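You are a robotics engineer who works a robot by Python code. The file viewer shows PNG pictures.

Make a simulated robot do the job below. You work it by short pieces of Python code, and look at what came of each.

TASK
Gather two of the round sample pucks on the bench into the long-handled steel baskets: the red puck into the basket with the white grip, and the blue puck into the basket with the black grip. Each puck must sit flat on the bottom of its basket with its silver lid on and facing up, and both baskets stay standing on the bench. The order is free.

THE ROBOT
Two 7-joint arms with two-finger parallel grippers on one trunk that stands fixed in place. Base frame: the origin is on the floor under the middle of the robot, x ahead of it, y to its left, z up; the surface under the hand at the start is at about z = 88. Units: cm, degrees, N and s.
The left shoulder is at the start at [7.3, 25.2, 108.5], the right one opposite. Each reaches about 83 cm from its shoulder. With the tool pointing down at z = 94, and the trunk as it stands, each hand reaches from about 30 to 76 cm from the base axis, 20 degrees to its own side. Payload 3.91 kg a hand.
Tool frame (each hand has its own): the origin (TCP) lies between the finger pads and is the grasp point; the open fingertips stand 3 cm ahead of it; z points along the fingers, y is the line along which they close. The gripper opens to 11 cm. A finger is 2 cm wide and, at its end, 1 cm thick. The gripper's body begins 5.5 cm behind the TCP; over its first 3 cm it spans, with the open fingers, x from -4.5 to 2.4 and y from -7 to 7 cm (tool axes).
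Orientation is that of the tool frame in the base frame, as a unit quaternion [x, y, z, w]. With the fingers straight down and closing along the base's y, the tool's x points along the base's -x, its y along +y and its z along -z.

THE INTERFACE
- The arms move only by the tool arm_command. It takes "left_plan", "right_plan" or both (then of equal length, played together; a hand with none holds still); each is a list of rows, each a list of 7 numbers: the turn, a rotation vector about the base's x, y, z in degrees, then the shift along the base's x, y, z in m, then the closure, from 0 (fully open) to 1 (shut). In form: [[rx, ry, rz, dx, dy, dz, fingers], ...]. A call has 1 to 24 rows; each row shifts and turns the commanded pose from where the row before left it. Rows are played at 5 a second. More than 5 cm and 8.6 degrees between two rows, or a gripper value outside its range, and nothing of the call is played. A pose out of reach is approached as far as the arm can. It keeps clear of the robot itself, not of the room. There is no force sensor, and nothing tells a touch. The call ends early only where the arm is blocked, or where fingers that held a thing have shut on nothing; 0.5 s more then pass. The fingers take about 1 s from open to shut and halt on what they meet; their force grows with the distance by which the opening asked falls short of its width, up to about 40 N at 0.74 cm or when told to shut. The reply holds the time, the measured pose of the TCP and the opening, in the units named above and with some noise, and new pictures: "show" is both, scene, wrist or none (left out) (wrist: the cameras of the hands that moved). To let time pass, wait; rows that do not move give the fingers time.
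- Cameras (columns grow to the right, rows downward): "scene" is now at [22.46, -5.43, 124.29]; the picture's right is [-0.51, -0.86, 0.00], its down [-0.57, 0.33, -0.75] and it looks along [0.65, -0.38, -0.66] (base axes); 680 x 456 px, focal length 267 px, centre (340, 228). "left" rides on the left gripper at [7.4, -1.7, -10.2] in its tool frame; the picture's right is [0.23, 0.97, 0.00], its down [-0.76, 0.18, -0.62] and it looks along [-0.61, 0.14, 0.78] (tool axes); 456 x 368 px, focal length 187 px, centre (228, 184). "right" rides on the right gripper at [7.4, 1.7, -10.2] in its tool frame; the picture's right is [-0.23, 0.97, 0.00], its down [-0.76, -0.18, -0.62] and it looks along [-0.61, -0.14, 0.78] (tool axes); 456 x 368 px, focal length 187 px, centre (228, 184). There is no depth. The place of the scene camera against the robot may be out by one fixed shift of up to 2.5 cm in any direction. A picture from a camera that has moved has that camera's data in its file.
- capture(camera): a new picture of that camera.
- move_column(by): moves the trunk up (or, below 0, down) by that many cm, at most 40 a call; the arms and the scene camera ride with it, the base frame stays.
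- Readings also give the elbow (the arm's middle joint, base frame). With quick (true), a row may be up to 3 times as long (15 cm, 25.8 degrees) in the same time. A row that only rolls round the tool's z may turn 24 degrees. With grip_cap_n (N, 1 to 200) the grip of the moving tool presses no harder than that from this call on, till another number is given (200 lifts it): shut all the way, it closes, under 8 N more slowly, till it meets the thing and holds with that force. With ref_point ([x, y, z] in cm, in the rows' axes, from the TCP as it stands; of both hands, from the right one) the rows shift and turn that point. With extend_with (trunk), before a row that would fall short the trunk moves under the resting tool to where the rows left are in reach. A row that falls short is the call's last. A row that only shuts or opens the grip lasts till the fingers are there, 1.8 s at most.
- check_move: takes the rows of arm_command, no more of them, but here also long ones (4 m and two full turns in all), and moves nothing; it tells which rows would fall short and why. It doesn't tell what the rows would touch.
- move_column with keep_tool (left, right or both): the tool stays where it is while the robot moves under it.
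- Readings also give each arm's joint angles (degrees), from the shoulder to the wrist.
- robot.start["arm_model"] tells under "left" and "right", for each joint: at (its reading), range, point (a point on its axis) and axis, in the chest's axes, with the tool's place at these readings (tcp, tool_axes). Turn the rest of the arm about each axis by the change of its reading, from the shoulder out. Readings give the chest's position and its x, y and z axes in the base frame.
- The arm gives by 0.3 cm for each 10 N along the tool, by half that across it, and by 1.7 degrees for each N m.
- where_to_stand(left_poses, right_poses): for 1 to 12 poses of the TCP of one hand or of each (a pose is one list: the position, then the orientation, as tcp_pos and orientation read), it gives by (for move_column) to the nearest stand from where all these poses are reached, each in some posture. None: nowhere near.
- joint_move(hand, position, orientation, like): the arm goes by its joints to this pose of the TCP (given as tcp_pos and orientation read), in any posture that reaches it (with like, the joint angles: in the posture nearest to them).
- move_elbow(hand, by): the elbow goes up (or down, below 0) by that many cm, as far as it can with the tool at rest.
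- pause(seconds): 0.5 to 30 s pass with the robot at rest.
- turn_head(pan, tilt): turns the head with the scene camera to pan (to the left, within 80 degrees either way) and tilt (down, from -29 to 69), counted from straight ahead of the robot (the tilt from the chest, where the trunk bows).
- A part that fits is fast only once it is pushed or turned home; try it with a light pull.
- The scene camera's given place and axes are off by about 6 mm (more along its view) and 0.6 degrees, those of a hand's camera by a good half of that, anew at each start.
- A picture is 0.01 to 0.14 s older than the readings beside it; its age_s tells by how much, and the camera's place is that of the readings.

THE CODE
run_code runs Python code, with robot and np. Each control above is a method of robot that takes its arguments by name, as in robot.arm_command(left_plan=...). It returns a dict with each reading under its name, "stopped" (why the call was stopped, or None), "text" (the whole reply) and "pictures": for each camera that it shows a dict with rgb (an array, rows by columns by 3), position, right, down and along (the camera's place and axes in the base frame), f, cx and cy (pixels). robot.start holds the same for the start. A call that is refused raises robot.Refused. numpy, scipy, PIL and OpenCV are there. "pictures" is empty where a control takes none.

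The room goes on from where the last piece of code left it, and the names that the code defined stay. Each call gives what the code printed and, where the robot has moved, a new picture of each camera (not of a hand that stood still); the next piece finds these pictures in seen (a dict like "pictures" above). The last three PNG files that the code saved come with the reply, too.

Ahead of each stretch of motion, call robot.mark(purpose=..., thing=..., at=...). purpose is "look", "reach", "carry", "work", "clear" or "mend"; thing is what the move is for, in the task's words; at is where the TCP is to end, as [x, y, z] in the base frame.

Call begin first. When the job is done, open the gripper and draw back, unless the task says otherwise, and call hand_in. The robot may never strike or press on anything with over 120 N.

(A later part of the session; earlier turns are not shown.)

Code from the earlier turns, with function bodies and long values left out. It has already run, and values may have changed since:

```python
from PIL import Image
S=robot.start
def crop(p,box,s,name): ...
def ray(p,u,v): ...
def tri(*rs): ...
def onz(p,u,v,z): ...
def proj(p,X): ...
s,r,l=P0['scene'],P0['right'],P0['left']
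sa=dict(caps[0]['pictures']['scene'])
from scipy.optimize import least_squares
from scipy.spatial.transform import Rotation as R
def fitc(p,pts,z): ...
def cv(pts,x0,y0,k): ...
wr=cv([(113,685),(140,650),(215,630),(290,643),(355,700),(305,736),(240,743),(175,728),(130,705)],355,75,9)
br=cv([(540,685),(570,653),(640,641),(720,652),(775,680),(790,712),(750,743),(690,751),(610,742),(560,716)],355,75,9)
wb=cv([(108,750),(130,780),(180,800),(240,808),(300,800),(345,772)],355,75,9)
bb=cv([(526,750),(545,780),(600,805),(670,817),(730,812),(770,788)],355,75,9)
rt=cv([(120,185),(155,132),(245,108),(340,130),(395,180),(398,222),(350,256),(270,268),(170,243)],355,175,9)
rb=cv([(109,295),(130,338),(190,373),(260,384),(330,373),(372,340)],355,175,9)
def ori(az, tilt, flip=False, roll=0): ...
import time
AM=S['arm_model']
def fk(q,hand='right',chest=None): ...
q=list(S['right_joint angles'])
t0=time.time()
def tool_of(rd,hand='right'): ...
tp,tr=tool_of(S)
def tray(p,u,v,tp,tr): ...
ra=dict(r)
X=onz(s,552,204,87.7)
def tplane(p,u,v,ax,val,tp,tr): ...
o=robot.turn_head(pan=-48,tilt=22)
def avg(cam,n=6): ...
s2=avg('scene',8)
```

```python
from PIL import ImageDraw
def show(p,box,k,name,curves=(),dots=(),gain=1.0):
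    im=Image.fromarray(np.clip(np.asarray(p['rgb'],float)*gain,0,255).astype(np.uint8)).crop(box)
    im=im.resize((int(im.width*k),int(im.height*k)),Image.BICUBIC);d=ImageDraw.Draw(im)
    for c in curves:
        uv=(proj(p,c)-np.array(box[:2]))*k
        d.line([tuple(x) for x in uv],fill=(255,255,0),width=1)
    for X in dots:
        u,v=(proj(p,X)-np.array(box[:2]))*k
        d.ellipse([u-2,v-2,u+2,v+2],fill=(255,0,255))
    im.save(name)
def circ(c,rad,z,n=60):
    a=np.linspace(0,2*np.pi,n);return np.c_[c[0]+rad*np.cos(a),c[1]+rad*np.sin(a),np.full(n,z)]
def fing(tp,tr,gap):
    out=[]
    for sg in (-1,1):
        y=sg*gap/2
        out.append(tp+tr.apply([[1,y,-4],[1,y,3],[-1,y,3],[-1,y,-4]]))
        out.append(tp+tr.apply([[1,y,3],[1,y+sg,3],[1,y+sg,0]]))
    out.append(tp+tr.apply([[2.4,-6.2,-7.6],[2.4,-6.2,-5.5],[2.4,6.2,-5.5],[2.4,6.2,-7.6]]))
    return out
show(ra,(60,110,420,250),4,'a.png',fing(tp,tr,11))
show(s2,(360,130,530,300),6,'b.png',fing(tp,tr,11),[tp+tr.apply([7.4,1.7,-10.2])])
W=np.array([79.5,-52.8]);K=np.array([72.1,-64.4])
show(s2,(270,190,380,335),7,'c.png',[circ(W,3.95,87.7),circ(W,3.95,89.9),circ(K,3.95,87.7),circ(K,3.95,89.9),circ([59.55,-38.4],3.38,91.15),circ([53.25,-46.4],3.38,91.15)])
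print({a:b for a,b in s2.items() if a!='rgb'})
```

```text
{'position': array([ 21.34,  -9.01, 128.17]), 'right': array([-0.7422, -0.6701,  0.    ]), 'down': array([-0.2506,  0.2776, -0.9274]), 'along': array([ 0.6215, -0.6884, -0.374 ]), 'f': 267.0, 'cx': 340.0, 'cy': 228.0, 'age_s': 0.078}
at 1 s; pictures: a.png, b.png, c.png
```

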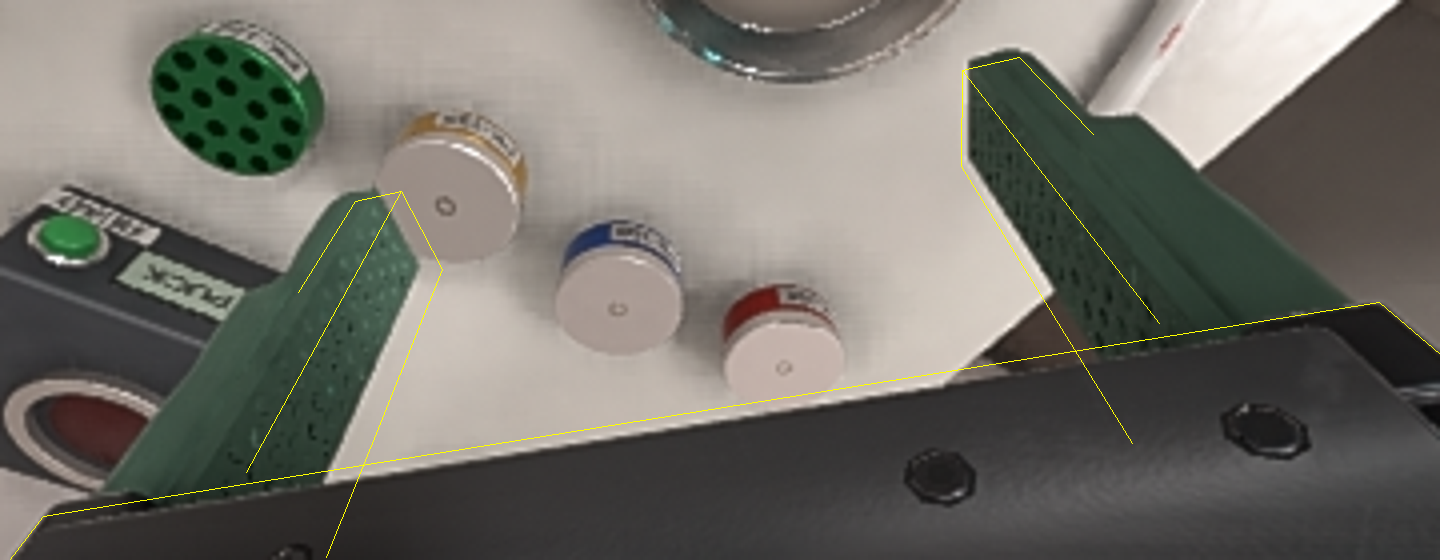

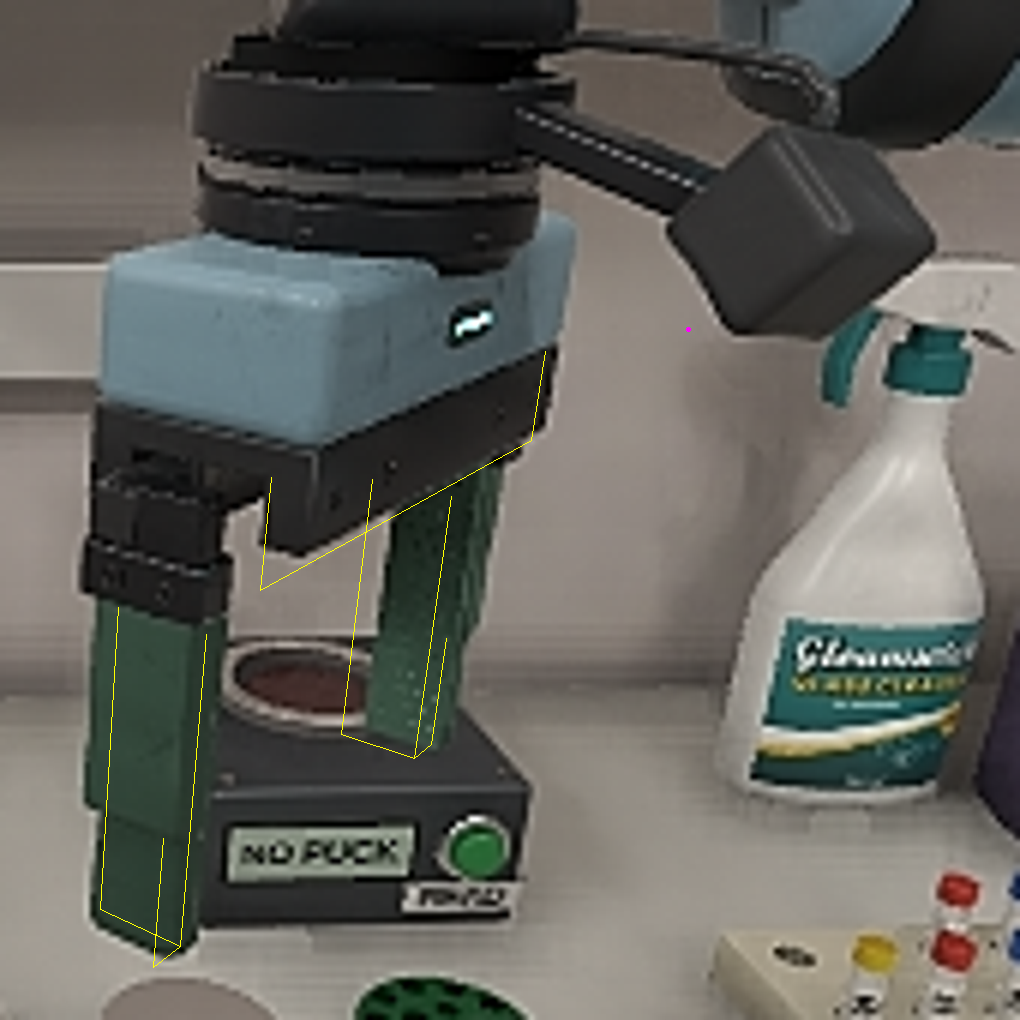

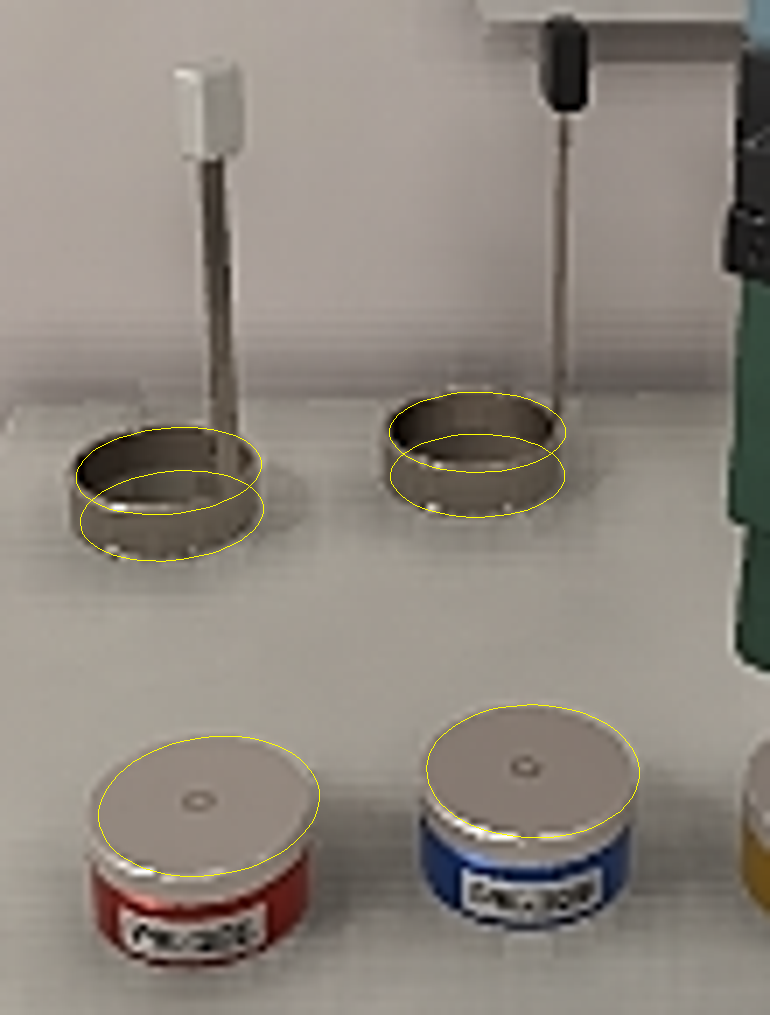

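```python
from scipy.spatial.transform import Slerp
RG=np.array(AM['right']['range'])
def ikstep(q,p,Rt,it=30):
    q=np.array(q,float)
    for k in range(it):
        x,Rm,_=fk(q)
        e=np.r_[p-x,20*(Rt*R.from_matrix(Rm).inv()).as_rotvec()]
        if np.linalg.norm(e)<0.02:break
        J=np.zeros((6,7))
        for i in range(7):
            q2=q.copy();q2[i]+=0.1;x2,R2,_=fk(q2)
            J[:,i]=np.r_[x2-x,20*R.from_matrix(R2@Rm.T).as_rotvec()]/0.1
        q=np.clip(q+J.T@np.linalg.solve(J@J.T+1e-4*np.eye(6),e),RG[:,0],RG[:,1])
    return q,np.linalg.norm(e)
def sim(q,poses,n=10):
    for (p0,r0),(p1,r1) in zip(poses[:-1],poses[1:]):
        sl=Slerp([0,1],R.concatenate([r0,r1]));mx=0
        for t in np.linspace(0,1,n+1)[1:]:
            q,e=ikstep(q,np.array(p0)*(1-t)+np.array(p1)*t,sl(t));mx=max(mx,e)
        pts=fk(q)[2];print(np.round(p1,1),q.round(0),'err',round(mx,2),'elb',pts[3].round(0),'wr',pts[5].round(0))
    return q
def rows_of(poses,g=0):
    return [[*(r1*r0.inv()).as_rotvec(degrees=True).tolist(),*((np.array(p1)-np.array(p0))/100).tolist(),g] for (p0,r0),(p1,r1) in zip(poses[:-1],poses[1:])]
def hd(az): return np.array([np.cos(np.radians(az)),np.sin(np.radians(az)),0])
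def PP(c,z,az,t,fw=2.0): return (np.r_[c[0],c[1],z]-fw*hd(az),ori(az,t,True))
B=np.array([53.25,-46.4]);Rd=np.array([59.55,-38.4])
poses=[(tp,tr),PP(B,101,-40,60,6),PP(B,91.7,-40,60),PP(B,96,-40,60),PP(K,96,-62,60,8),PP(K,96,-62,60),PP(K,92.5,-62,60),PP(K,100,-62,60,10),PP(Rd,99,-25,68,6),PP(Rd,91.4,-25,68),PP(Rd,100,-25,68),PP(W,114,0,68,10),PP(W,114,0,68),PP(W,92.2,0,68),PP(W,97,0,68,14)]
sim(S['right_joint angles'],poses)
print(robot.check_move(right_plan=rows_of(poses))['text'])
panr=[(411,266),(425,248),(450,244),(490,257),(516,288),(512,315),(478,328),(440,315),(418,292)]
panr2=[(209,75),(222,30),(268,6),(305,22),(320,58),(305,108),(258,131),(222,112)]
for z in (90,91,92,93): print(z,fitc(s,panr,z),fitc(r,panr2,z))
```

```text
[ 48.7 -42.5 101. ] [  9. 131.  11. 136.  44. -74. -56.] err 0.0 elb [ 18. -50. 128.] wr [ 36. -32. 111.]
[ 51.7 -45.1  91.7] [-11. 130.  12. 127.  30. -72. -47.] err 0.0 elb [ 24. -50. 123.] wr [ 39. -35. 101.]
[ 51.7 -45.1  96. ] [ -2. 130.  10. 128.  36. -70. -53.] err 0.0 elb [ 21. -50. 125.] wr [ 39. -35. 106.]
[ 68.3 -57.3  96. ] [-31. 145.  23.  69.  64. -57. -70.] err 0.0 elb [ 33. -43. 119.] wr [ 61. -43. 106.]
[ 71.2 -62.6  96. ] [-40. 145.  26.  49.  71. -50. -84.] err 0.02 elb [ 35. -43. 116.] wr [ 63. -48. 106.]
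[ 71.2 -62.6  92.5] [-44. 146.  26.  47.  70. -48. -80.] err 0.0 elb [ 35. -43. 113.] wr [ 63. -48. 102.]
[ 67.4 -55.6 100. ] [-24. 145.  22.  74.  66. -61. -72.] err 0.02 elb [ 32. -43. 122.] wr [ 60. -41. 109.]
[ 54.1 -35.9  99. ] [ -6. 139.  18. 133.  27. -72. -47.] err 0.0 elb [ 25. -46. 128.] wr [ 38. -28. 106.]
[ 57.7 -37.6  91.4] [-22. 140.  18. 122.  17. -71. -41.] err 0.01 elb [ 30. -46. 122.] wr [ 42. -30.  99.]
[ 57.7 -37.6 100. ] [ -6. 140.  17. 125.  28. -65. -51.] err 0.01 elb [ 25. -46. 128.] wr [ 42. -30. 107.]
[ 69.5 -52.8 114. ] [  0. 140.   1.  77.  33.   8. -73.] err 0.0 elb [ 23. -47. 129.] wr [ 52. -53. 121.]
[ 77.5 -52.8 114. ] [-19. 147.   6.  49.  29.  19. -59.] err 0.88 elb [ 31. -43. 124.] wr [ 60. -53. 121.]
[ 77.5 -52.8  92.2] [-52. 131.  52.  52.  24.   3. -90.] err 0.0 elb [ 31. -49. 110.] wr [ 60. -53.  99.]
[ 65.5 -52.8  97. ] [-23. 109.  36.  90.  25. -12. -99.] err 0.0 elb [ 19. -56. 114.] wr [ 48. -53. 104.]
every row is in reach
90 (array([ 35.6 , -35.72,   8.09]), np.float64(0.2)) (array([ 35.54, -33.73,   8.22]), np.float64(0.27))
91 (array([ 35.21, -34.84,   7.86]), np.float64(0.19)) (array([ 35.34, -33.85,   7.96]), np.float64(0.26))
92 (array([ 34.83, -33.96,   7.62]), np.float64(0.19)) (array([ 35.14, -33.98,   7.71]), np.float64(0.25))
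93 (array([ 34.45, -33.07,   7.39]), np.float64(0.18)) (array([ 34.94, -34.1 ,   7.45]), np.float64(0.24))
at 1 s; pictures: scene
```

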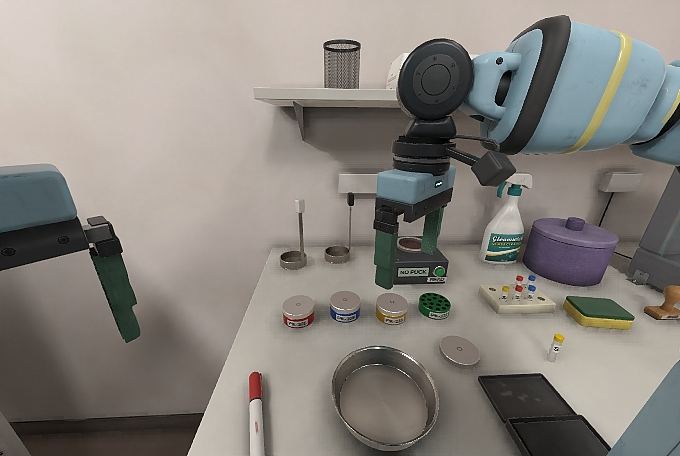

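```python
from scipy.interpolate import PchipInterpolator
last=o
def cur(): return tool_of(last)
def plan(wps,g0,g1=None,vs=3.5,va=8.0,ease=(True,True),start=None):
    p0,r0=start or cur(); g1=g0 if g1 is None else g1
    P=np.array([p0]+[w[0] for w in wps],float);Rs=[r0]+[w[1] for w in wps]
    V=np.array([(x*r0.inv()).as_rotvec() for x in Rs])
    d=[max(np.linalg.norm(P[i+1]-P[i])/vs,np.degrees((Rs[i+1]*Rs[i].inv()).magnitude())/va,1e-3) for i in range(len(wps))]
    T=np.r_[0,np.cumsum(d)];fp=PchipInterpolator(T,P);fv=PchipInterpolator(T,V)
    n=1
    while True:
        w=np.ones(n)
        for i,f in enumerate((0.35,0.75)):
            if i<n:
                if ease[0]: w[i]=min(w[i],f)
                if ease[1]: w[n-1-i]=min(w[n-1-i],f)
        if w.sum()>=T[-1]:
            t=np.r_[0,np.cumsum(w)]/w.sum()*T[-1]
            ps=[(fp(x),R.from_rotvec(fv(x))*r0) for x in t]
            rows=rows_of(ps);A=np.array(rows)
            if np.linalg.norm(A[:,:3],axis=1).max()<8.55 and np.linalg.norm(A[:,3:6],axis=1).max()<0.049:break
        n+=1
    for i,rw in enumerate(rows): rw[6]=float(g0+(g1-g0)*(i+1)/n)
    return rows,ps
def play(rows,**kw):
    global last
    for i in range(0,len(rows),24):
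        last=robot.arm_command(right_plan=rows[i:i+24],**kw)
        if last['stopped']: print('STOPPED',last['stopped']);break
    rep()
def rep():
    p,rr=cur();z=rr.apply([0,0,1]);y=rr.apply([0,1,0])
    print('t',last['clock'],'tcp',p,'az %.1f tilt %.1f roll %.1f'%(np.degrees(np.arctan2(z[1],z[0])),np.degrees(np.arccos(-z[2])),np.degrees(np.arcsin(y[2]))),'gap',last['right_finger_gap'],'q',last['right_joint angles'],'elbow',last['right_elbow'],'chest',last['chest position'])
views=[(ra,tp,tr)]
def snap(n=6):
    p=avg('right',n);views.append((p,*cur()));return p
tg=PP(B,99,-40,60,6)
rows,ps=plan([tg],0,0.18,va=8.4);print(len(rows),robot.check_move(right_plan=rows)['text'])
robot.mark(purpose='reach',thing='blue puck',at=tg[0].tolist())
play(rows)
v1=snap();show(v1,(0,0,456,260),3,'a.png',[circ(W,3.95,89.9),circ(K,3.95,89.9),circ(Rd,3.38,91.15),circ(B,3.38,91.15)])
```

```text
20 every row is in reach
t 5.7 tcp [ 48.49 -42.57  99.03] az -40.4 tilt 59.8 roll 0.2 gap 9.1 q [5.9, 132.4, 9.9, 136.4, 41.9, -73.8, -52.5] elbow [19.57, -49.34, 127.89] chest [5.53, 0.07, 109.62]
at 6 s; pictures: scene, right, a.png
```

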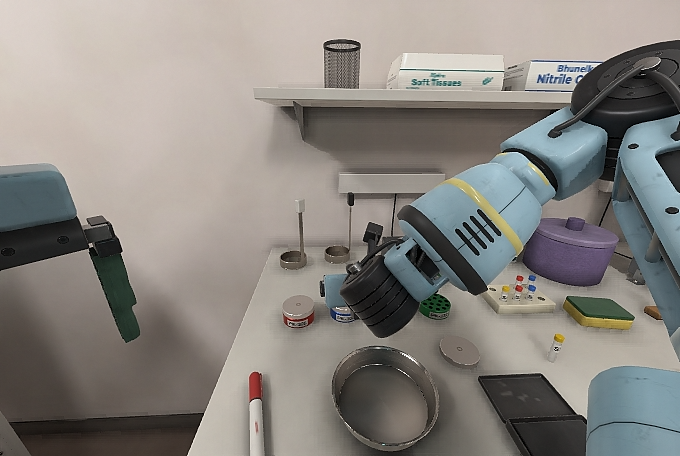

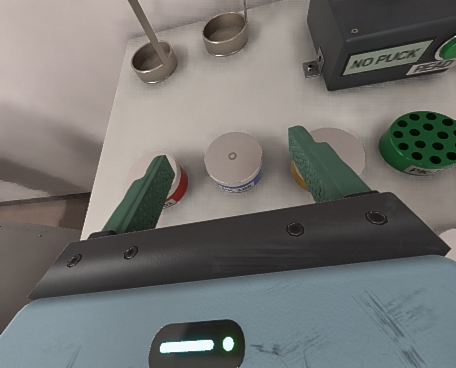

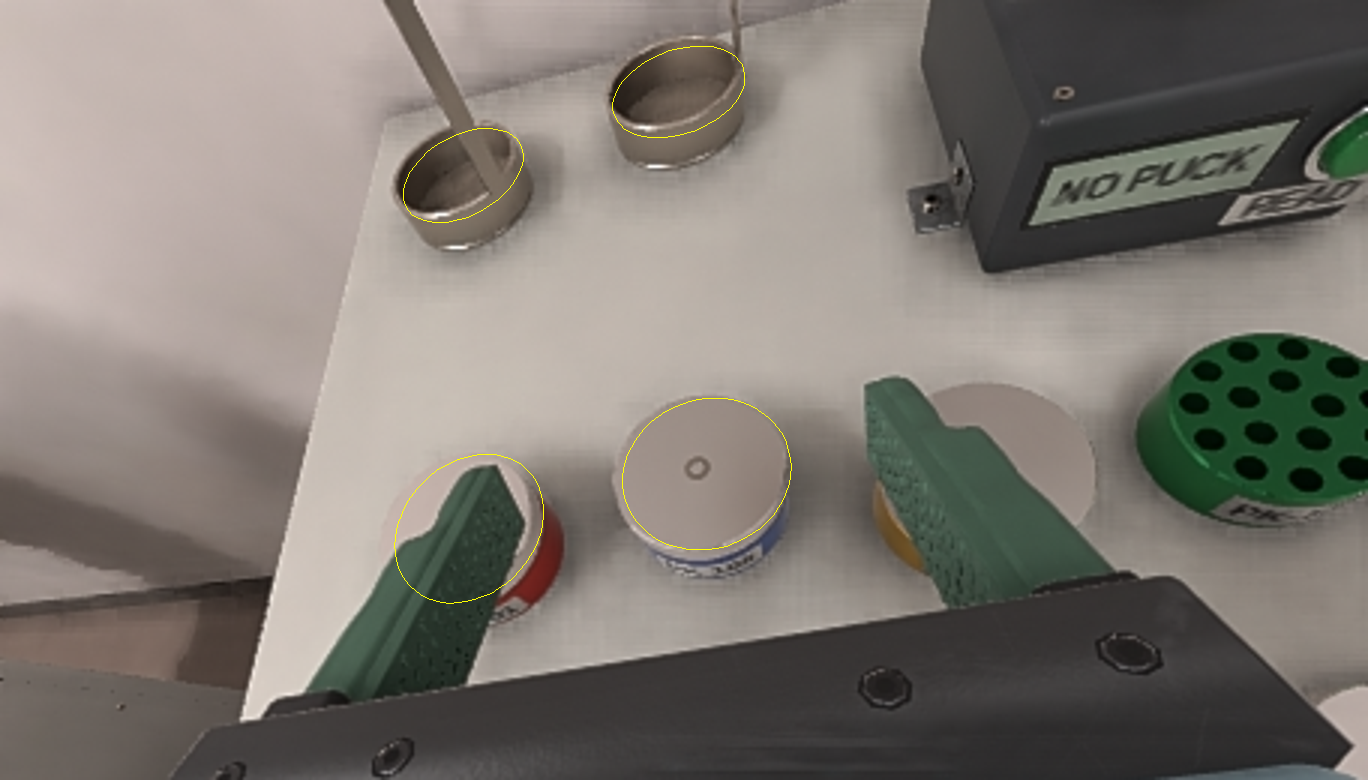

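```python
show(v1,(120,0,260,90),10,'a.png')
show(v1,(140,115,320,205),8,'b.png')
im1=Image.fromarray(v1['rgb'].astype(np.uint8)).crop((372,102,456,182)).resize((672,640),Image.BICUBIC)
im2=Image.fromarray(ra['rgb'].astype(np.uint8)).crop((92,108,148,160)).resize((672,624),Image.BICUBIC)
im=Image.new('RGB',(1344,640));im.paste(im1,(0,0));im.paste(im2,(672,0));im.save('c.png')
print(tri(ray(ra,214.6,187.2),ray(v1,232.4,156)))
for p,a,b in views:
    print(b.inv().apply(p['position']-a),b.inv().apply([p['right'],p['down'],p['along']]))
```

```text
(array([ 53.89, -46.53,  90.51]), [0.05, 0.05])
[  7.31678536   1.61463679 -10.09      ] [[-2.29547143e-01  9.73342853e-01  6.00000000e-04]
 [-7.59943880e-01 -1.78820244e-01 -6.24900000e-01]
 [-6.08113383e-01 -1.43916513e-01  7.80700000e-01]]
[  7.46626104   1.5990397  -10.21484303] [[-2.26742060e-01  9.73919551e-01  4.42064109e-04]
 [-7.62687050e-01 -1.77197933e-01 -6.22108839e-01]
 [-6.05823899e-01 -1.41420289e-01  7.82975220e-01]]
at 6 s; pictures: a.png, b.png, c.png
```

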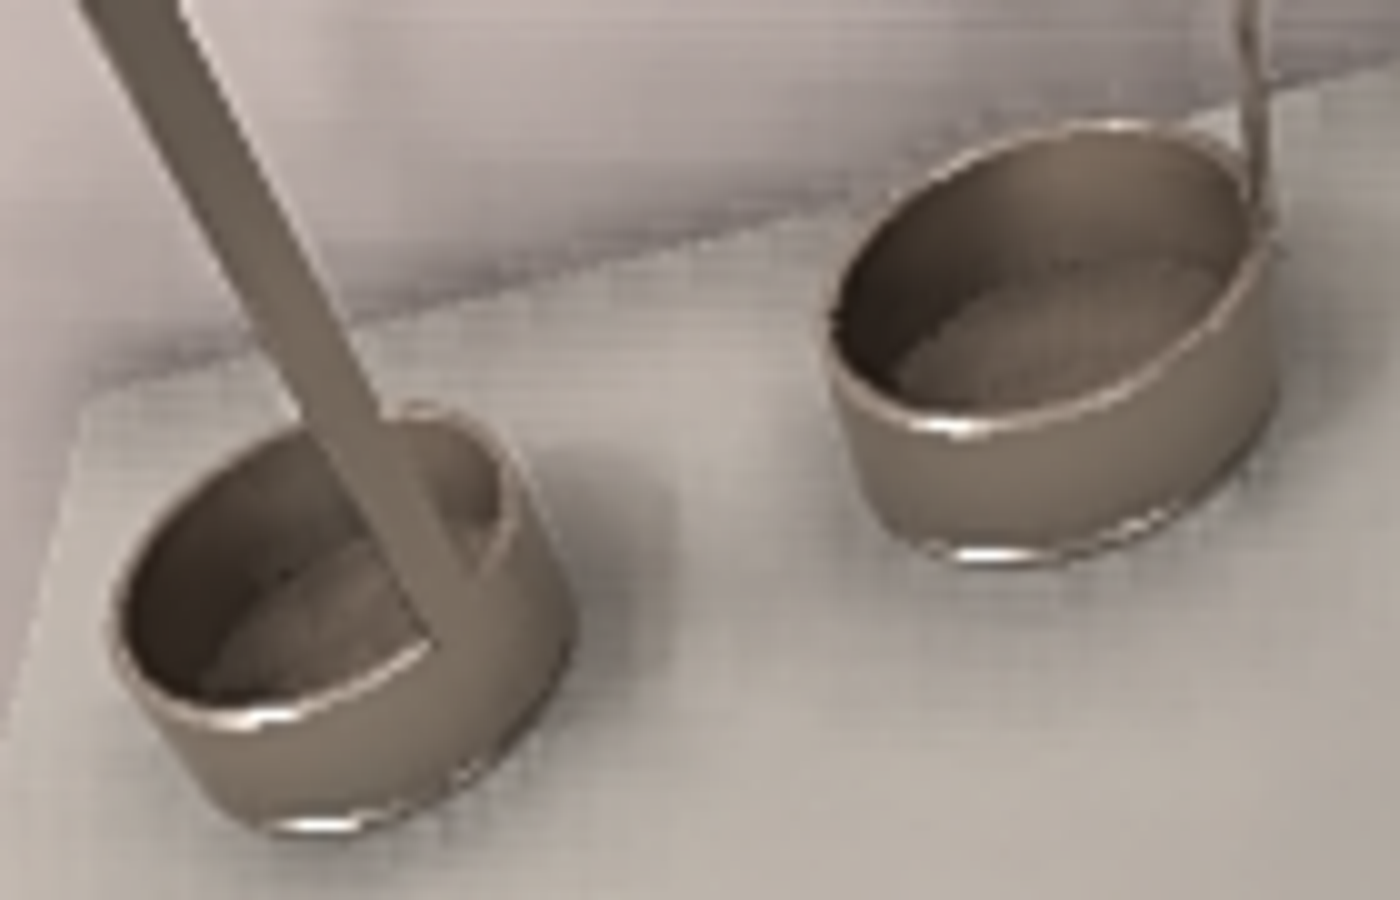

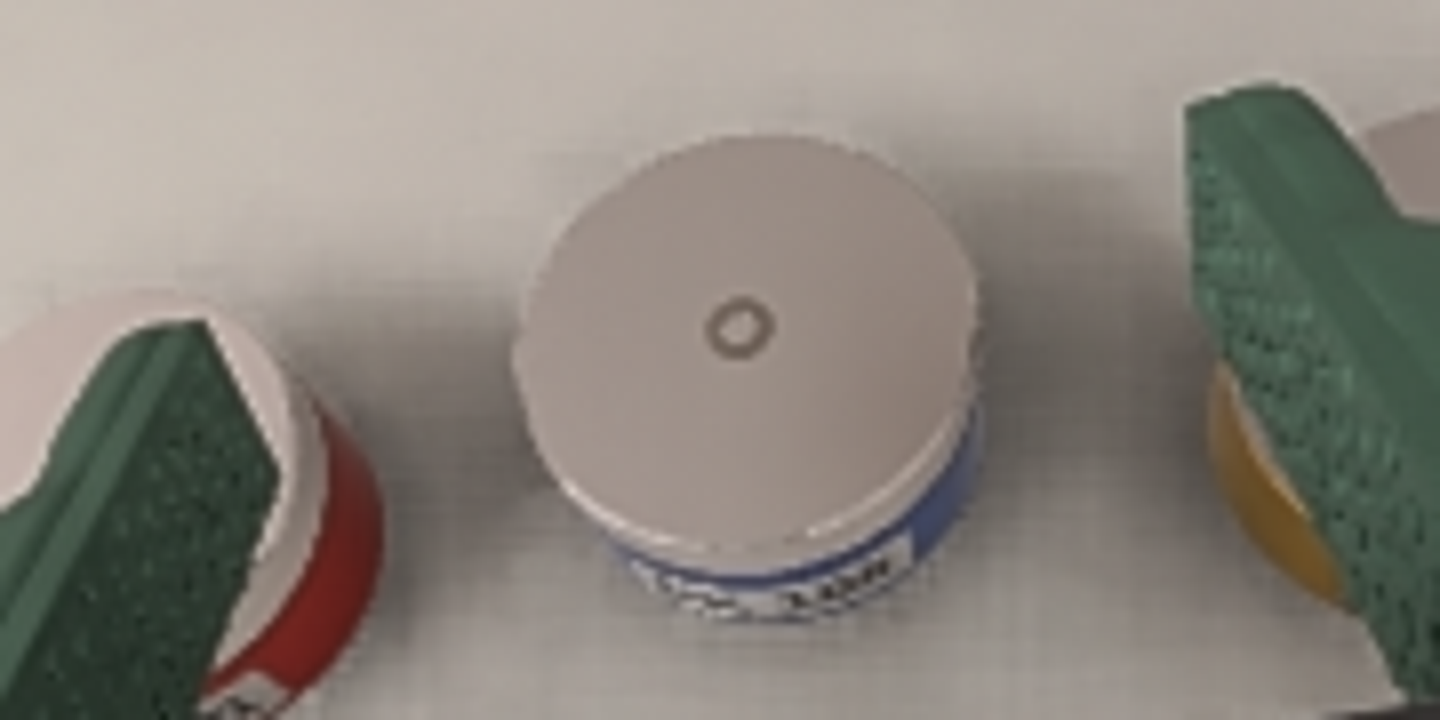

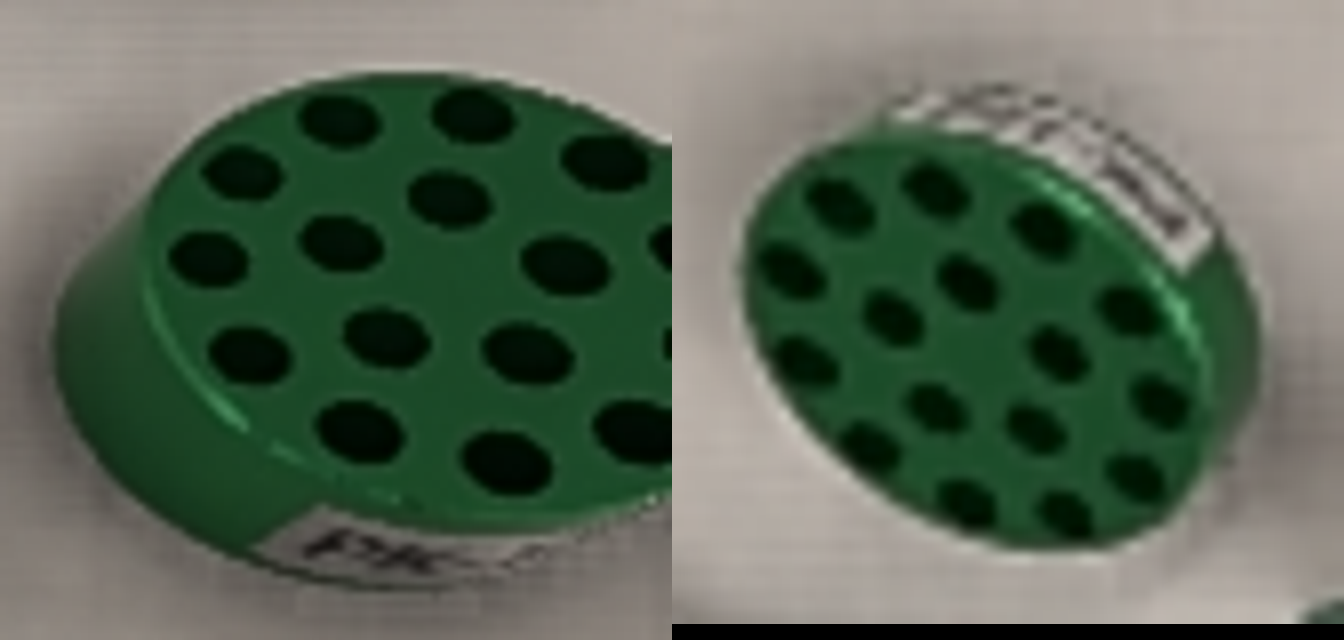

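```python
CAMP=np.array([7.4,1.65,-10.18]);CAMR=R.from_matrix(np.array([[-0.228,0.9736,0.0],[-0.7613,-0.178,-0.6235],[-0.607,-0.1425,0.7818]]).T)
par={} # name:(value,sigma)
def addp(n,v,sg): par[n]=(np.atleast_1d(np.array(v,float)),np.broadcast_to(np.array(sg,float),np.atleast_1d(v).shape))
for c,sp,sr in (('R',0.25,0.3),('L',0.25,0.3),('S',0.5,0.5)): addp('cam'+c,np.zeros(6),[sp]*3+[sr]*3)
addp('shift',np.zeros(3),1.2)
VW={}
def addv(n,p,c): VW[n]=(p,c);addp('v'+n,np.zeros(6),[0.04]*3+[0.08]*3)
addv('r0',ra,'R');addv('r1',v1,'R');addv('l0',l,'L');addv('s0',s,'S');addv('s1',s2,'S')
addp('zb',87.7,2);addp('hp',3.4,1);addp('rp',3.35,1);addp('hb',2.5,1);addp('rb',3.9,1);addp('rbo',4.0,1);addp('e',0,0.1)
for n,v in (('B',B),('Rd',Rd),('Y',[45.2,-52.8]),('W',W),('K',K)): addp(n,v,5)
addp('corner',[44.3,-6.4],5);addp('lid',[29.9,-52.1,88.4],5);addp('G',[38.5,-60,90],5);addp('scr',[2.45,-6.6,2.9,4.7],[0.15,1,1,1]);addp('corner2',[92.7,-54.8],5)
def camof(p,c,x,dv=np.zeros(6)):
    M=np.array([p['right'],p['down'],p['along']]).T;d=x['cam'+c]+dv
    M2=M@R.from_rotvec(d[3:],degrees=True).as_matrix()
    q=dict(p);q['position']=np.array(p['position'])+M@d[:3]+(x['shift'] if c=='S' else 0)
    q['right'],q['down'],q['along']=M2.T;return q
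def top(n): return lambda x:np.r_[x[n],x['zb']+x['hp']]
PT=[('r0',top('Rd'),(255.9,201.9),.3),('r0',top('B'),(214.6,187.2),.3),('r0',top('Y'),(171.4,161.4),.3),('r1',top('B'),(232.5,156),.3),('l0',top('Rd'),(31.4,128.6),.3),
('s0',top('Rd'),(383.8,195.4),.3),('s0',top('B'),(432,199.4),.3),('s0',top('Y'),(483.8,210.3),.3),('s1',top('Rd'),(270+199/7,190+801/7),.3),('s1',top('B'),(270+525/7,190+767/7),.3)]
f=lambda x:np.r_[x['corner'],x['zb']]
PT+=[('r0',f,(429,92),1.5),('l0',f,(219,78),1.5),('s0',f,(266,332),1.5)]
f=lambda x:np.r_[x['corner2'],x['zb']]
PT+=[('r1',f,(128.5,40),1),('s0',f,(361,141),1),('s1',f,(271.8,248.3),1)]
f=lambda x:x['lid'];PT+=[('r0',f,(139,69),1),('s0',f,(552,270),1)]
f=lambda x:x['G'];PT+=[('r1',f,(372+np.mean([450,341,386,528,566])/8,102+np.mean([200,243,338,353,266])/8-0.2),.4),('r0',f,(92+(np.mean([968,893,937,1036,1058])-672)/12,108+np.mean([283,317,407,429,353])/12),.4)]
TP=[]
for gap,uvs in ((9.1,[(165.6,155),(175.1,174.5),(288.1,128.4),(289,153.1)]),(11,[(154.5,157.7),(164.7,176.5),(302,125.2),(302,149.2)])):
    for (xx,sg),uv in zip(((1,-1),(-1,-1),(1,1),(-1,1)),uvs):
        TP.append((lambda x,xx=xx,sg=sg,gap=gap:np.array([xx,sg*(gap/2+x['e'][0]),3]),uv,0.8))
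for (i,sg),uv in zip(((3,-1),(2,-1),(2,1),(3,1)),[(74,260.7),(131,252.5),(295,229.2),(376.3,217.7)]):
    TP.append((lambda x,i=i,sg=sg:np.array([x['scr'][0],sg*x['scr'][i],x['scr'][1]]),uv,0.7))
rim=lambda n:(lambda x:(x[n],x['rb'][0],x['zb'][0]+x['hb'][0]))
bot=lambda n:(lambda x:(x[n],x['rbo'][0],x['zb'][0]+0.05))
ptop=lambda n:(lambda x:(x[n],x['rp'][0]-0.03,x['zb'][0]+x['hp'][0]-0.08))
pbot=lambda n:(lambda x:(x[n],x['rp'][0],x['zb'][0]+0.05))
CI=[('s0',rim('W'),wr,.6),('s0',rim('K'),br,.6),('s0',bot('W'),wb,.5),('s0',bot('K'),bb,.5),('s0',pbot('Rd'),rb,.5),('s0',ptop('Rd'),rt[:6],.6),
('r1',rim('W'),cv([(118,625),(150,545),(220,470),(290,428),(420,408),(485,435),(510,500),(425,648),(340,695),(255,718),(160,695)],120,0,10),.4),
('r1',rim('K'),cv([(832,330),(865,255),(940,185),(1030,141),(1115,125),(1200,145),(1245,190),(1220,315),(1120,393),(1040,420),(950,426),(865,395)],120,0,10),.4),
('r1',bot('W'),cv([(235,810),(320,838),(420,815),(500,765),(555,695),(578,630)],120,0,10),.5),
('r1',bot('K'),cv([(900,540),(990,568),(1090,556),(1180,516),(1250,450),(1278,390)],120,0,10),.5),
('r1',ptop('B'),cv([(514,365),(545,260),(620,180),(700,141),(770,132),(860,150),(935,205),(976,280),(545,465)],140,115,8),.5),
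('r1',pbot('B'),cv([(690,611),(770,623),(860,605),(935,548),(975,480)],140,115,8),.5),
('s1',pbot('Rd'),cv([(98,935),(135,962),(185,968),(245,955),(295,925)],270,190,7),.5),
('s1',pbot('B'),cv([(430,890),(470,918),(525,927),(580,918),(620,892)],270,190,7),.5)]
TC=dict(position=CAMP,right=CAMR.as_matrix()[:,0],down=CAMR.as_matrix()[:,1],along=CAMR.as_matrix()[:,2],f=186.9,cx=228,cy=184)
def cres(p,c,rad,z,pts):
    uv=proj(p,circ(c,rad,z,361));out=[]
    for q in pts:
        i=np.argmin(np.linalg.norm(uv[:-1]-q,axis=1));t=uv[i+1]-uv[i-1 if i else -2];t/=np.linalg.norm(t)
        out.append(t[0]*(q[1]-uv[i][1])-t[1]*(q[0]-uv[i][0]))
    return np.array(out)
def solve(verbose=True):
    global X
    ns=list(par);ix=np.cumsum([0]+[len(par[n][0]) for n in ns])
    x0=np.concatenate([par[n][0] for n in ns]);sg=np.concatenate([par[n][1] for n in ns])
    un=lambda v:{n:v[ix[i]:ix[i+1]] for i,n in enumerate(ns)}
    def F(v):
        x=un(v);cs={n:camof(p,c,x,x['v'+n]) for n,(p,c) in VW.items()};tc=camof(TC,'R',x)
        rs=[(v-x0)/sg,(x['rbo']-x['rb']-0.12)/0.05]
        rs+=[(proj(cs[n],f(x))-uv)/s_ for n,f,uv,s_ in PT]
        rs+=[(proj(tc,f(x))-uv)/s_ for f,uv,s_ in TP]
        rs+=[cres(cs[n],*f(x),pts)/s_ for n,f,pts,s_ in CI]
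        return np.concatenate(rs)
    o=least_squares(F,x0,loss='soft_l1',f_scale=1.5,max_nfev=40);X=un(o.x);sd=un(np.sqrt(np.diag(np.linalg.inv(o.jac.T@o.jac))))
    print('rms',np.sqrt(np.mean(o.fun**2)),'max',np.abs(o.fun).max())
    for n in ns:
        if n[0]!='v':print(n,X[n].round(2),sd[n].round(2))
solve()
```

```text
rms 0.45696239210085154 max 2.4876567933443363
camR [0.15 0.14 0.23 0.08 0.04 0.04] [0.04 0.06 0.19 0.15 0.12 0.12]
camL [-0.06 -0.04  0.02  0.03 -0.06  0.07] [0.22 0.19 0.21 0.26 0.24 0.24]
camS [ 0.15 -0.14  0.03  0.15  0.39 -0.24] [0.43 0.42 0.3  0.23 0.23 0.17]
shift [ 0.78 -0.3  -0.64] [0.42 0.51 0.47]
zb [88.38] [0.28]
hp [3.37] [0.07]
rp [3.39] [0.05]
hb [2.32] [0.05]
rb [3.73] [0.05]
rbo [3.84] [0.06]
e [0.25] [0.07]
B [ 53.02 -46.09] [0.16 0.09]
Rd [ 59.24 -38.24] [0.21 0.08]
Y [ 45.1 -52.3] [0.14 0.14]
W [ 78.54 -52.34] [0.42 0.17]
K [ 71.37 -63.65] [0.35 0.28]
corner [44.23 -6.78] [0.2  0.26]
lid [ 30.2  -51.57  89.3 ] [0.15 0.31 0.48]
G [ 38.85 -60.08  90.84] [0.11 0.17 0.24]
scr [ 2.45 -6.7   2.61  4.77] [0.09 0.14 0.06 0.11]
corner2 [ 91.84 -54.19] [0.66 0.29]
at 6 s; pictures: none, as the robot has not moved
```

```python
for c in 'RL': addp('cam'+c,np.zeros(6),[.3,.3,.5,.35,.35,.35])
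addp('rail',[2.4,5.8,-5.5,-7.6],[0.1,1,0.15,1]);addp('tipz',3,0.08)
TP=[]
for gap,uvs in ((9.1,[(165.6,155),(175.1,174.5),(288.1,128.4),(289,153.1)]),(11,[(154.5,157.7),(164.7,176.5),(302,125.2),(302,149.2)])):
    for (xx,sg),uv in zip(((1,-1),(-1,-1),(1,1),(-1,1)),uvs):
        TP.append((lambda x,xx=xx,sg=sg,gap=gap:np.array([xx,sg*(gap/2+x['e'][0]),x['tipz'][0]]),uv,0.6))
scr=lambda i,sg:(lambda x:np.array([x['rail'][0]+0.03,sg*x['scr'][i],x['scr'][1]]))
rail=lambda i,sg:(lambda x:np.array([x['rail'][0],sg*x['rail'][1],x['rail'][i]]))
tip=lambda xx,sg:(lambda x:np.array([xx,sg*(5.5+x['e'][0]),x['tipz'][0]]))
for (i,sg),uv in zip(((3,-1),(2,-1),(2,1),(3,1)),[(74,260.7),(131,252.5),(295,229.2),(376.3,217.7)]): TP.append((scr(i,sg),uv,0.7))
for (i,sg),uv in zip(((2,-1),(3,-1),(2,1),(3,1)),cv([(213,425),(85,592),(1178,275),(1350,450)],0,100,3)): TP.append((rail(i,sg),uv,2))
lp,lr=tool_of(S,'left')
wR=lambda f:(lambda x:tp+tr.apply(f(x)));wL=lambda f:(lambda x:lp+lr.apply(f(x)))
for f,uv in ((scr(3,1),(563,408)),(scr(2,1),(628,391)),(scr(2,-1),(770,361)),(scr(3,-1),(815,352)),(tip(-1,-1),(402,750)),(tip(1,-1),(480,780)),(rail(2,1),(505,473)),(rail(3,1),(567,343))):
    PT.append(('s0',wR(f),cv([uv],470,0,5)[0],1.0))
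for f,uv in ((scr(3,1),(52,262)),(scr(2,1),(276,246)),(scr(2,-1),(722,215)),(scr(3,-1),(874,205)),(tip(1,-1),(1034,703)),(tip(-1,-1),(1005,660)),(tip(1,1),(420,863)),(tip(-1,1),(426,807)),(rail(2,-1),(946,270))):
    PT.append(('s0',wL(f),cv([uv],0,0,4)[0],1.5))
for f,uv in ((scr(3,1),(337,497)),(scr(2,1),(390,468)),(scr(2,-1),(499,412)),(tip(-1,-1),(366,727)),(rail(2,1),(302,553))):
    PT.append(('s1',wR(f),cv([uv],360,130,6)[0],1.0))
solve()
tc=camof(TC,'R',X)
print([np.round(proj(tc,f(X))-uv,1).tolist() for f,uv,_ in TP])
print([(n,np.round(proj(camof(*VW[n],X,X['v'+n]),f(X))-uv,1).tolist()) for n,f,uv,_ in PT])
```

```text
rms 0.4826011785341818 max 2.3015353506882827
camR [ 0.14  0.05  0.68  0.06  0.04 -0.02] [0.02 0.05 0.08 0.12 0.1  0.1 ]
camL [-0.07 -0.06  0.33  0.02  0.02  0.08] [0.24 0.22 0.31 0.3  0.28 0.27]
camS [ 0.06  0.05 -0.    0.14  0.28 -0.34] [0.39 0.33 0.27 0.11 0.13 0.1 ]
shift [ 0.93 -0.47 -0.85] [0.3  0.34 0.38]
zb [87.87] [0.14]
hp [3.39] [0.06]
rp [3.41] [0.03]
hb [2.33] [0.05]
rb [3.75] [0.03]
rbo [3.87] [0.05]
e [0.09] [0.03]
B [ 53.32 -46.2 ] [0.08 0.07]
Rd [ 59.54 -38.31] [0.11 0.07]
Y [ 45.38 -52.44] [0.09 0.1 ]
W [ 79.   -52.44] [0.2  0.12]
K [ 71.8  -63.82] [0.17 0.16]
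corner [44.44 -6.75] [0.17 0.16]
lid [ 30.42 -51.67  88.9 ] [0.11 0.29 0.37]
G [ 39.1  -60.22  90.41] [0.07 0.16 0.19]
scr [ 2.45 -6.42  2.52  4.6 ] [0.15 0.08 0.02 0.03]
corner2 [ 92.33 -54.27] [0.39 0.24]
rail [ 2.37  5.48 -5.55 -7.42] [0.04 0.04 0.08 0.08]
tipz [3.] [0.06]
[[0.0, -0.4], [0.8, 0.6], [0.2, -0.3], [0.2, -0.4], [-0.2, -0.7], [0.7, 0.7], [0.3, -0.1], [-0.1, 1.0], [0.3, -0.3], [-0.2, -0.0], [-0.1, 0.3], [0.1, 0.3], [-1.5, 0.3], [-0.6, -0.9], [-2.1, -0.2], [0.1, -1.3]]
[('r0', [0.0, -0.1]), ('r0', [-0.1, -0.1]), ('r0', [-0.0, 0.0]), ('r1', [-0.1, -0.0]), ('l0', [0.0, -0.0]), ('s0', [0.0, 0.0]), ('s0', [-0.0, 0.0]), ('s0', [-0.0, 0.1]), ('s1', [-0.1, -0.2]), ('s1', [0.0, -0.0]), ('r0', [1.7, 0.2]), ('l0', [-0.8, 0.4]), ('s0', [0.7, -0.1]), ('r1', [0.3, 0.2]), ('s0', [-0.9, -0.1]), ('s1', [0.5, -0.5]), ('r0', [-0.2, -0.2]), ('s0', [-0.3, -0.2]), ('r1', [-0.0, 0.1]), ('r0', [-0.1, 0.1]), ('s0', [0.2, -0.1]), ('s0', [-0.0, 0.4]), ('s0', [-1.0, 0.1]), ('s0', [0.1, -0.4]), ('s0', [-1.1, -0.4]), ('s0', [0.0, -0.2]), ('s0', [-0.6, -0.1]), ('s0', [1.1, -0.6]), ('s0', [-0.8, 0.2]), ('s0', [-0.3, 0.3]), ('s0', [0.3, 0.2]), ('s0', [0.5, 0.1]), ('s0', [-0.0, 0.4]), ('s0', [0.5, 1.5]), ('s0', [-0.1, -0.1]), ('s0', [0.0, -0.3]), ('s0', [0.9, -1.0]), ('s1', [-0.1, -0.2]), ('s1', [-0.1, 0.3]), ('s1', [-0.1, 0.6]), ('s1', [-1.1, -0.3]), ('s1', [0.6, 0.2])]
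at 6 s; pictures: none, as the robot has not moved
```

```python
cam=lambda n:camof(*VW[n],X,X['v'+n])
def oncyl(p,u,v,c,rad,far=False):
    o,d=ray(p,u,v);a=d[:2]@d[:2];b=2*d[:2]@(o[:2]-c);cc=(o[:2]-c)@(o[:2]-c)-rad**2
    D=max(b*b-4*a*cc,0);t=(-b+(1 if far else -1)*np.sqrt(D))/2/a;x=o+t*d
    return round(np.degrees(np.arctan2(*(x[:2]-c)[::-1]))%360,1),x.round(2)
c1=cam('r1')
for uv in cv([(425,635),(478,585),(80,0),(180,0)],120,0,10): print('W',oncyl(c1,*uv,X['W'],3.85))
for uv in cv([(1248,190),(1268,190),(1232,10),(1260,10)],120,0,10): print('K',oncyl(c1,*uv,X['K'],3.7,True),oncyl(c1,*uv,X['K'],3.9,True))
print(onz(c1,120+125.7,21.5,90.2)[:2]-X['K'])
def handle(c,a,z0=90.2,z1=104.6,z2=108.2,rr=3.78,w=1.2,gw=2.0,gt=1.6,go=0.0):
    e=hd(a);t=hd(a+90);o=np.r_[c,0]+rr*e;Z=np.array([0,0,1.]);out=[]
    out.append(np.array([o+t*w/2+z0*Z,o+t*w/2+z1*Z,o-t*w/2+z1*Z,o-t*w/2+z0*Z]))
    for z in (z1,z2): out.append(np.array([o+go*e+t*i*gw/2+e*j*gt/2+z*Z for i,j in ((1,1),(1,-1),(-1,-1),(-1,1),(1,1))]))
    return out
cs=handle(X['W'],182)+handle(X['K'],240)+[circ(X['W'],3.75,90.2),circ(X['K'],3.75,90.2)]
show(c1,(120,0,260,90),10,'a.png',cs);show(cam('s1'),(270,185,370,275),11,'b.png',cs)
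q=cam('s0');q['rgb']=sa['rgb'];show(q,(355,75,475,180),9,'c.png',cs)
```

```text
W (np.float64(175.8), array([ 75.16, -52.16,  90.38]))
W (np.float64(195.6), array([ 75.29, -53.48,  90.33]))
W (np.float64(176.2), array([ 75.16, -52.19,  98.85]))
W (np.float64(195.2), array([ 75.28, -53.45,  98.23]))
K (np.float64(237.8), array([ 69.84, -66.96,  90.22])) (np.float64(247.2), array([ 70.29, -67.42,  89.87]))
K (np.float64(224.2), array([ 68.99, -66.56,  90.62])) (np.float64(224.2), array([ 68.99, -66.56,  90.62]))
K (np.float64(236.7), array([ 69.77, -66.92,  92.68])) (np.float64(246.6), array([ 70.25, -67.4 ,  92.36]))
K (np.float64(224.0), array([ 68.9 , -66.63,  92.97])) (np.float64(224.0), array([ 68.9 , -66.63,  92.97]))
[-2.52809109 -2.72172582]
at 6 s; pictures: a.png, b.png, c.png
```

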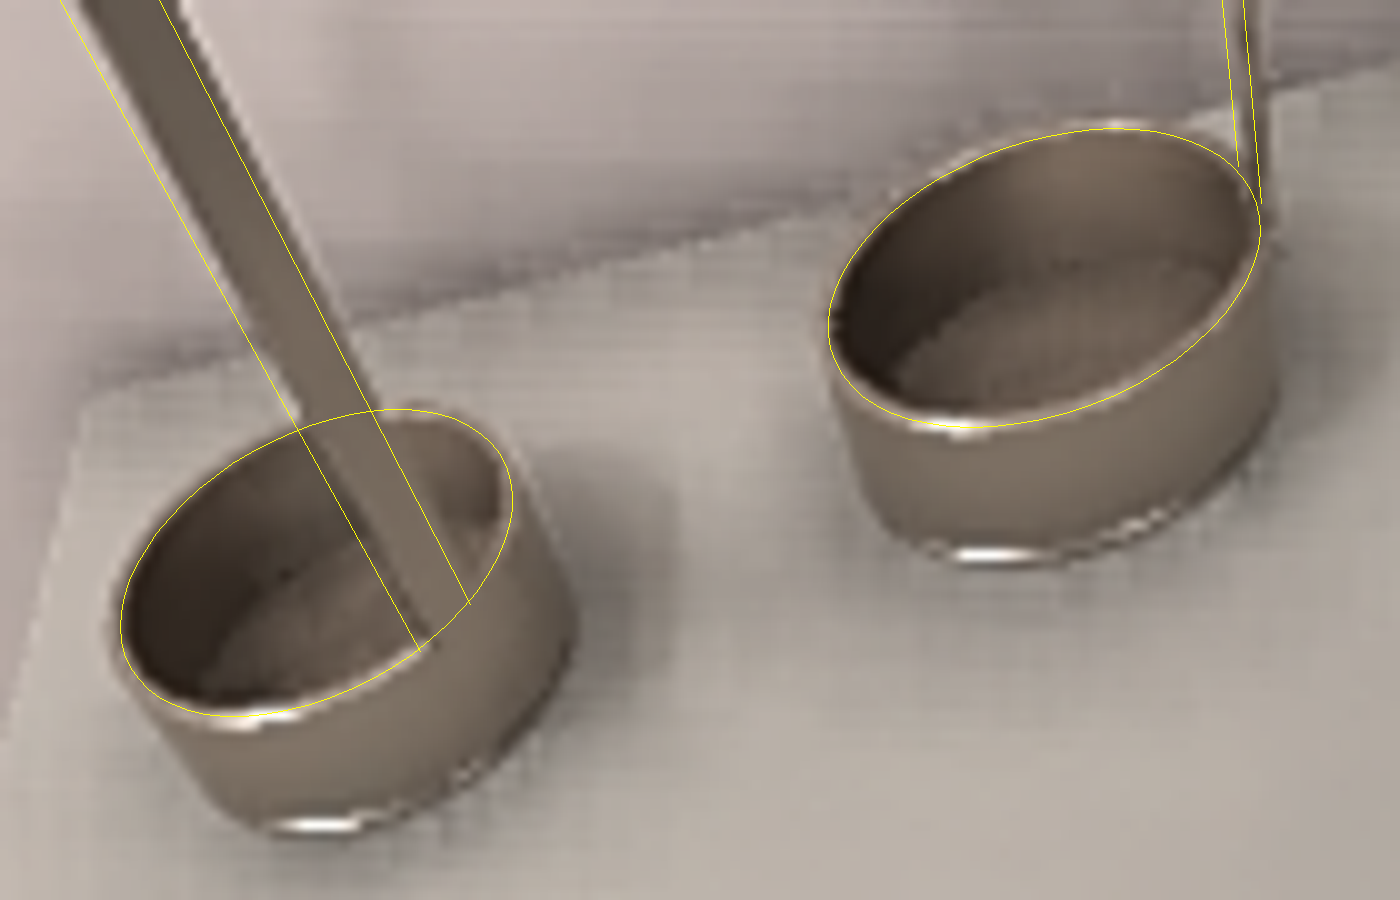

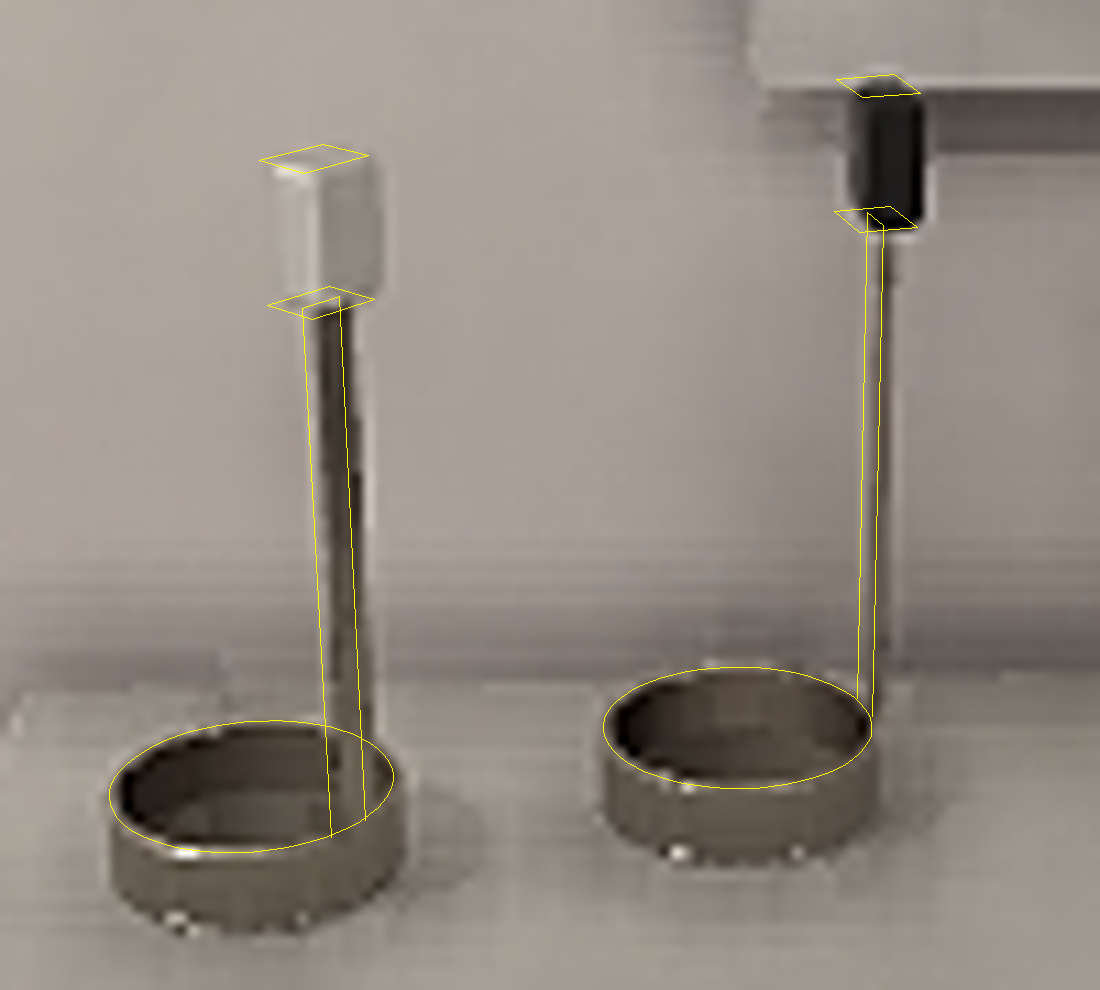

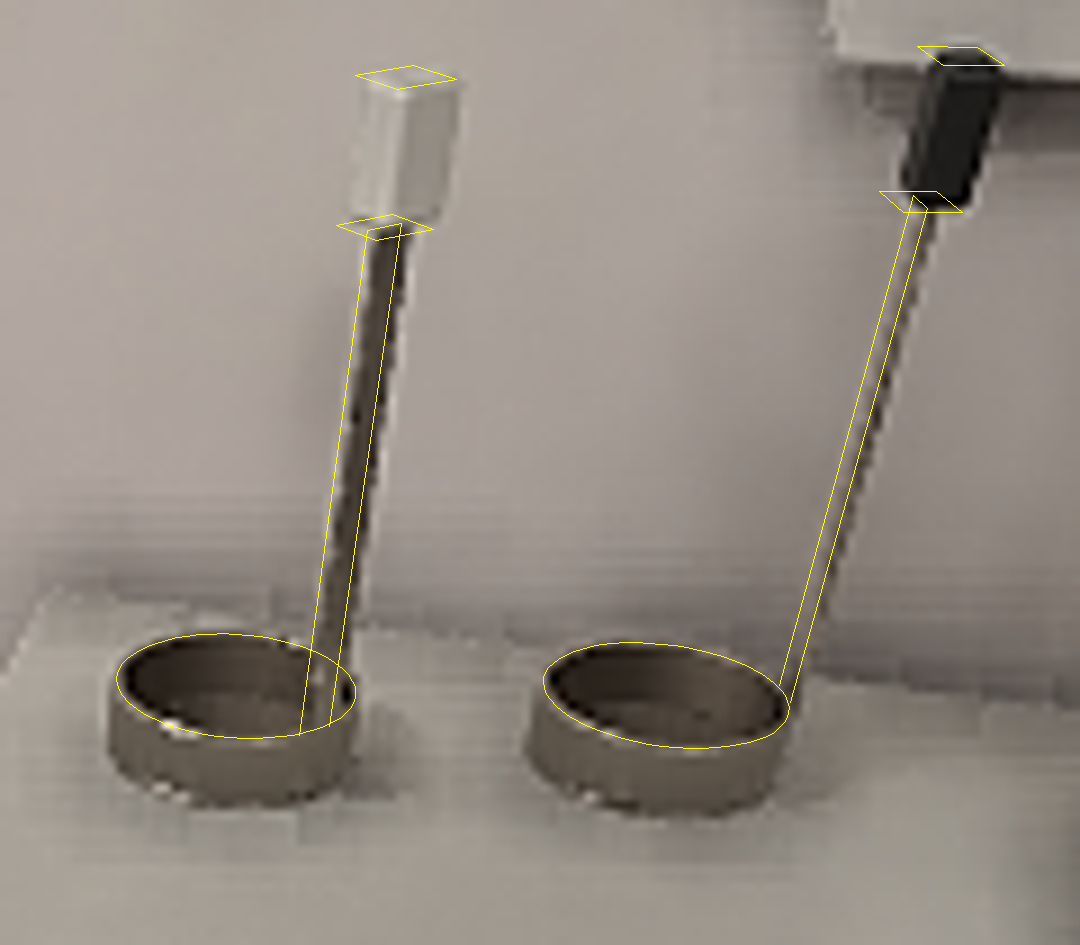

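```python
tg=PP(X['B'],92.0,-40,60,1.85)
rows,ps=plan([tg],0.18,0.22,vs=2.2)
robot.mark(purpose='reach',thing='blue puck',at=tg[0].tolist())
play(rows);print(tg[0])
v2=snap();c2=camof(v2,'R',X)
show(c2,(100,60,380,260),5,'a.png',[circ(X['B'],3.38,91.2),circ(X['B'],0.4,91.26)]+fing(*cur(),last['right_finger_gap']))
```

```text
t 7.3 tcp [ 51.98 -44.92  91.98] az -39.7 tilt 60.3 roll -0.2 gap 8.53 q [-10.1, 131.5, 10.9, 127.0, 29.9, -70.9, -46.1] elbow [24.45, -49.94, 123.58] chest [5.53, 0.08, 109.62]
[ 51.90013464 -45.01023537  92.        ]
at 7 s; pictures: scene, right, a.png
```

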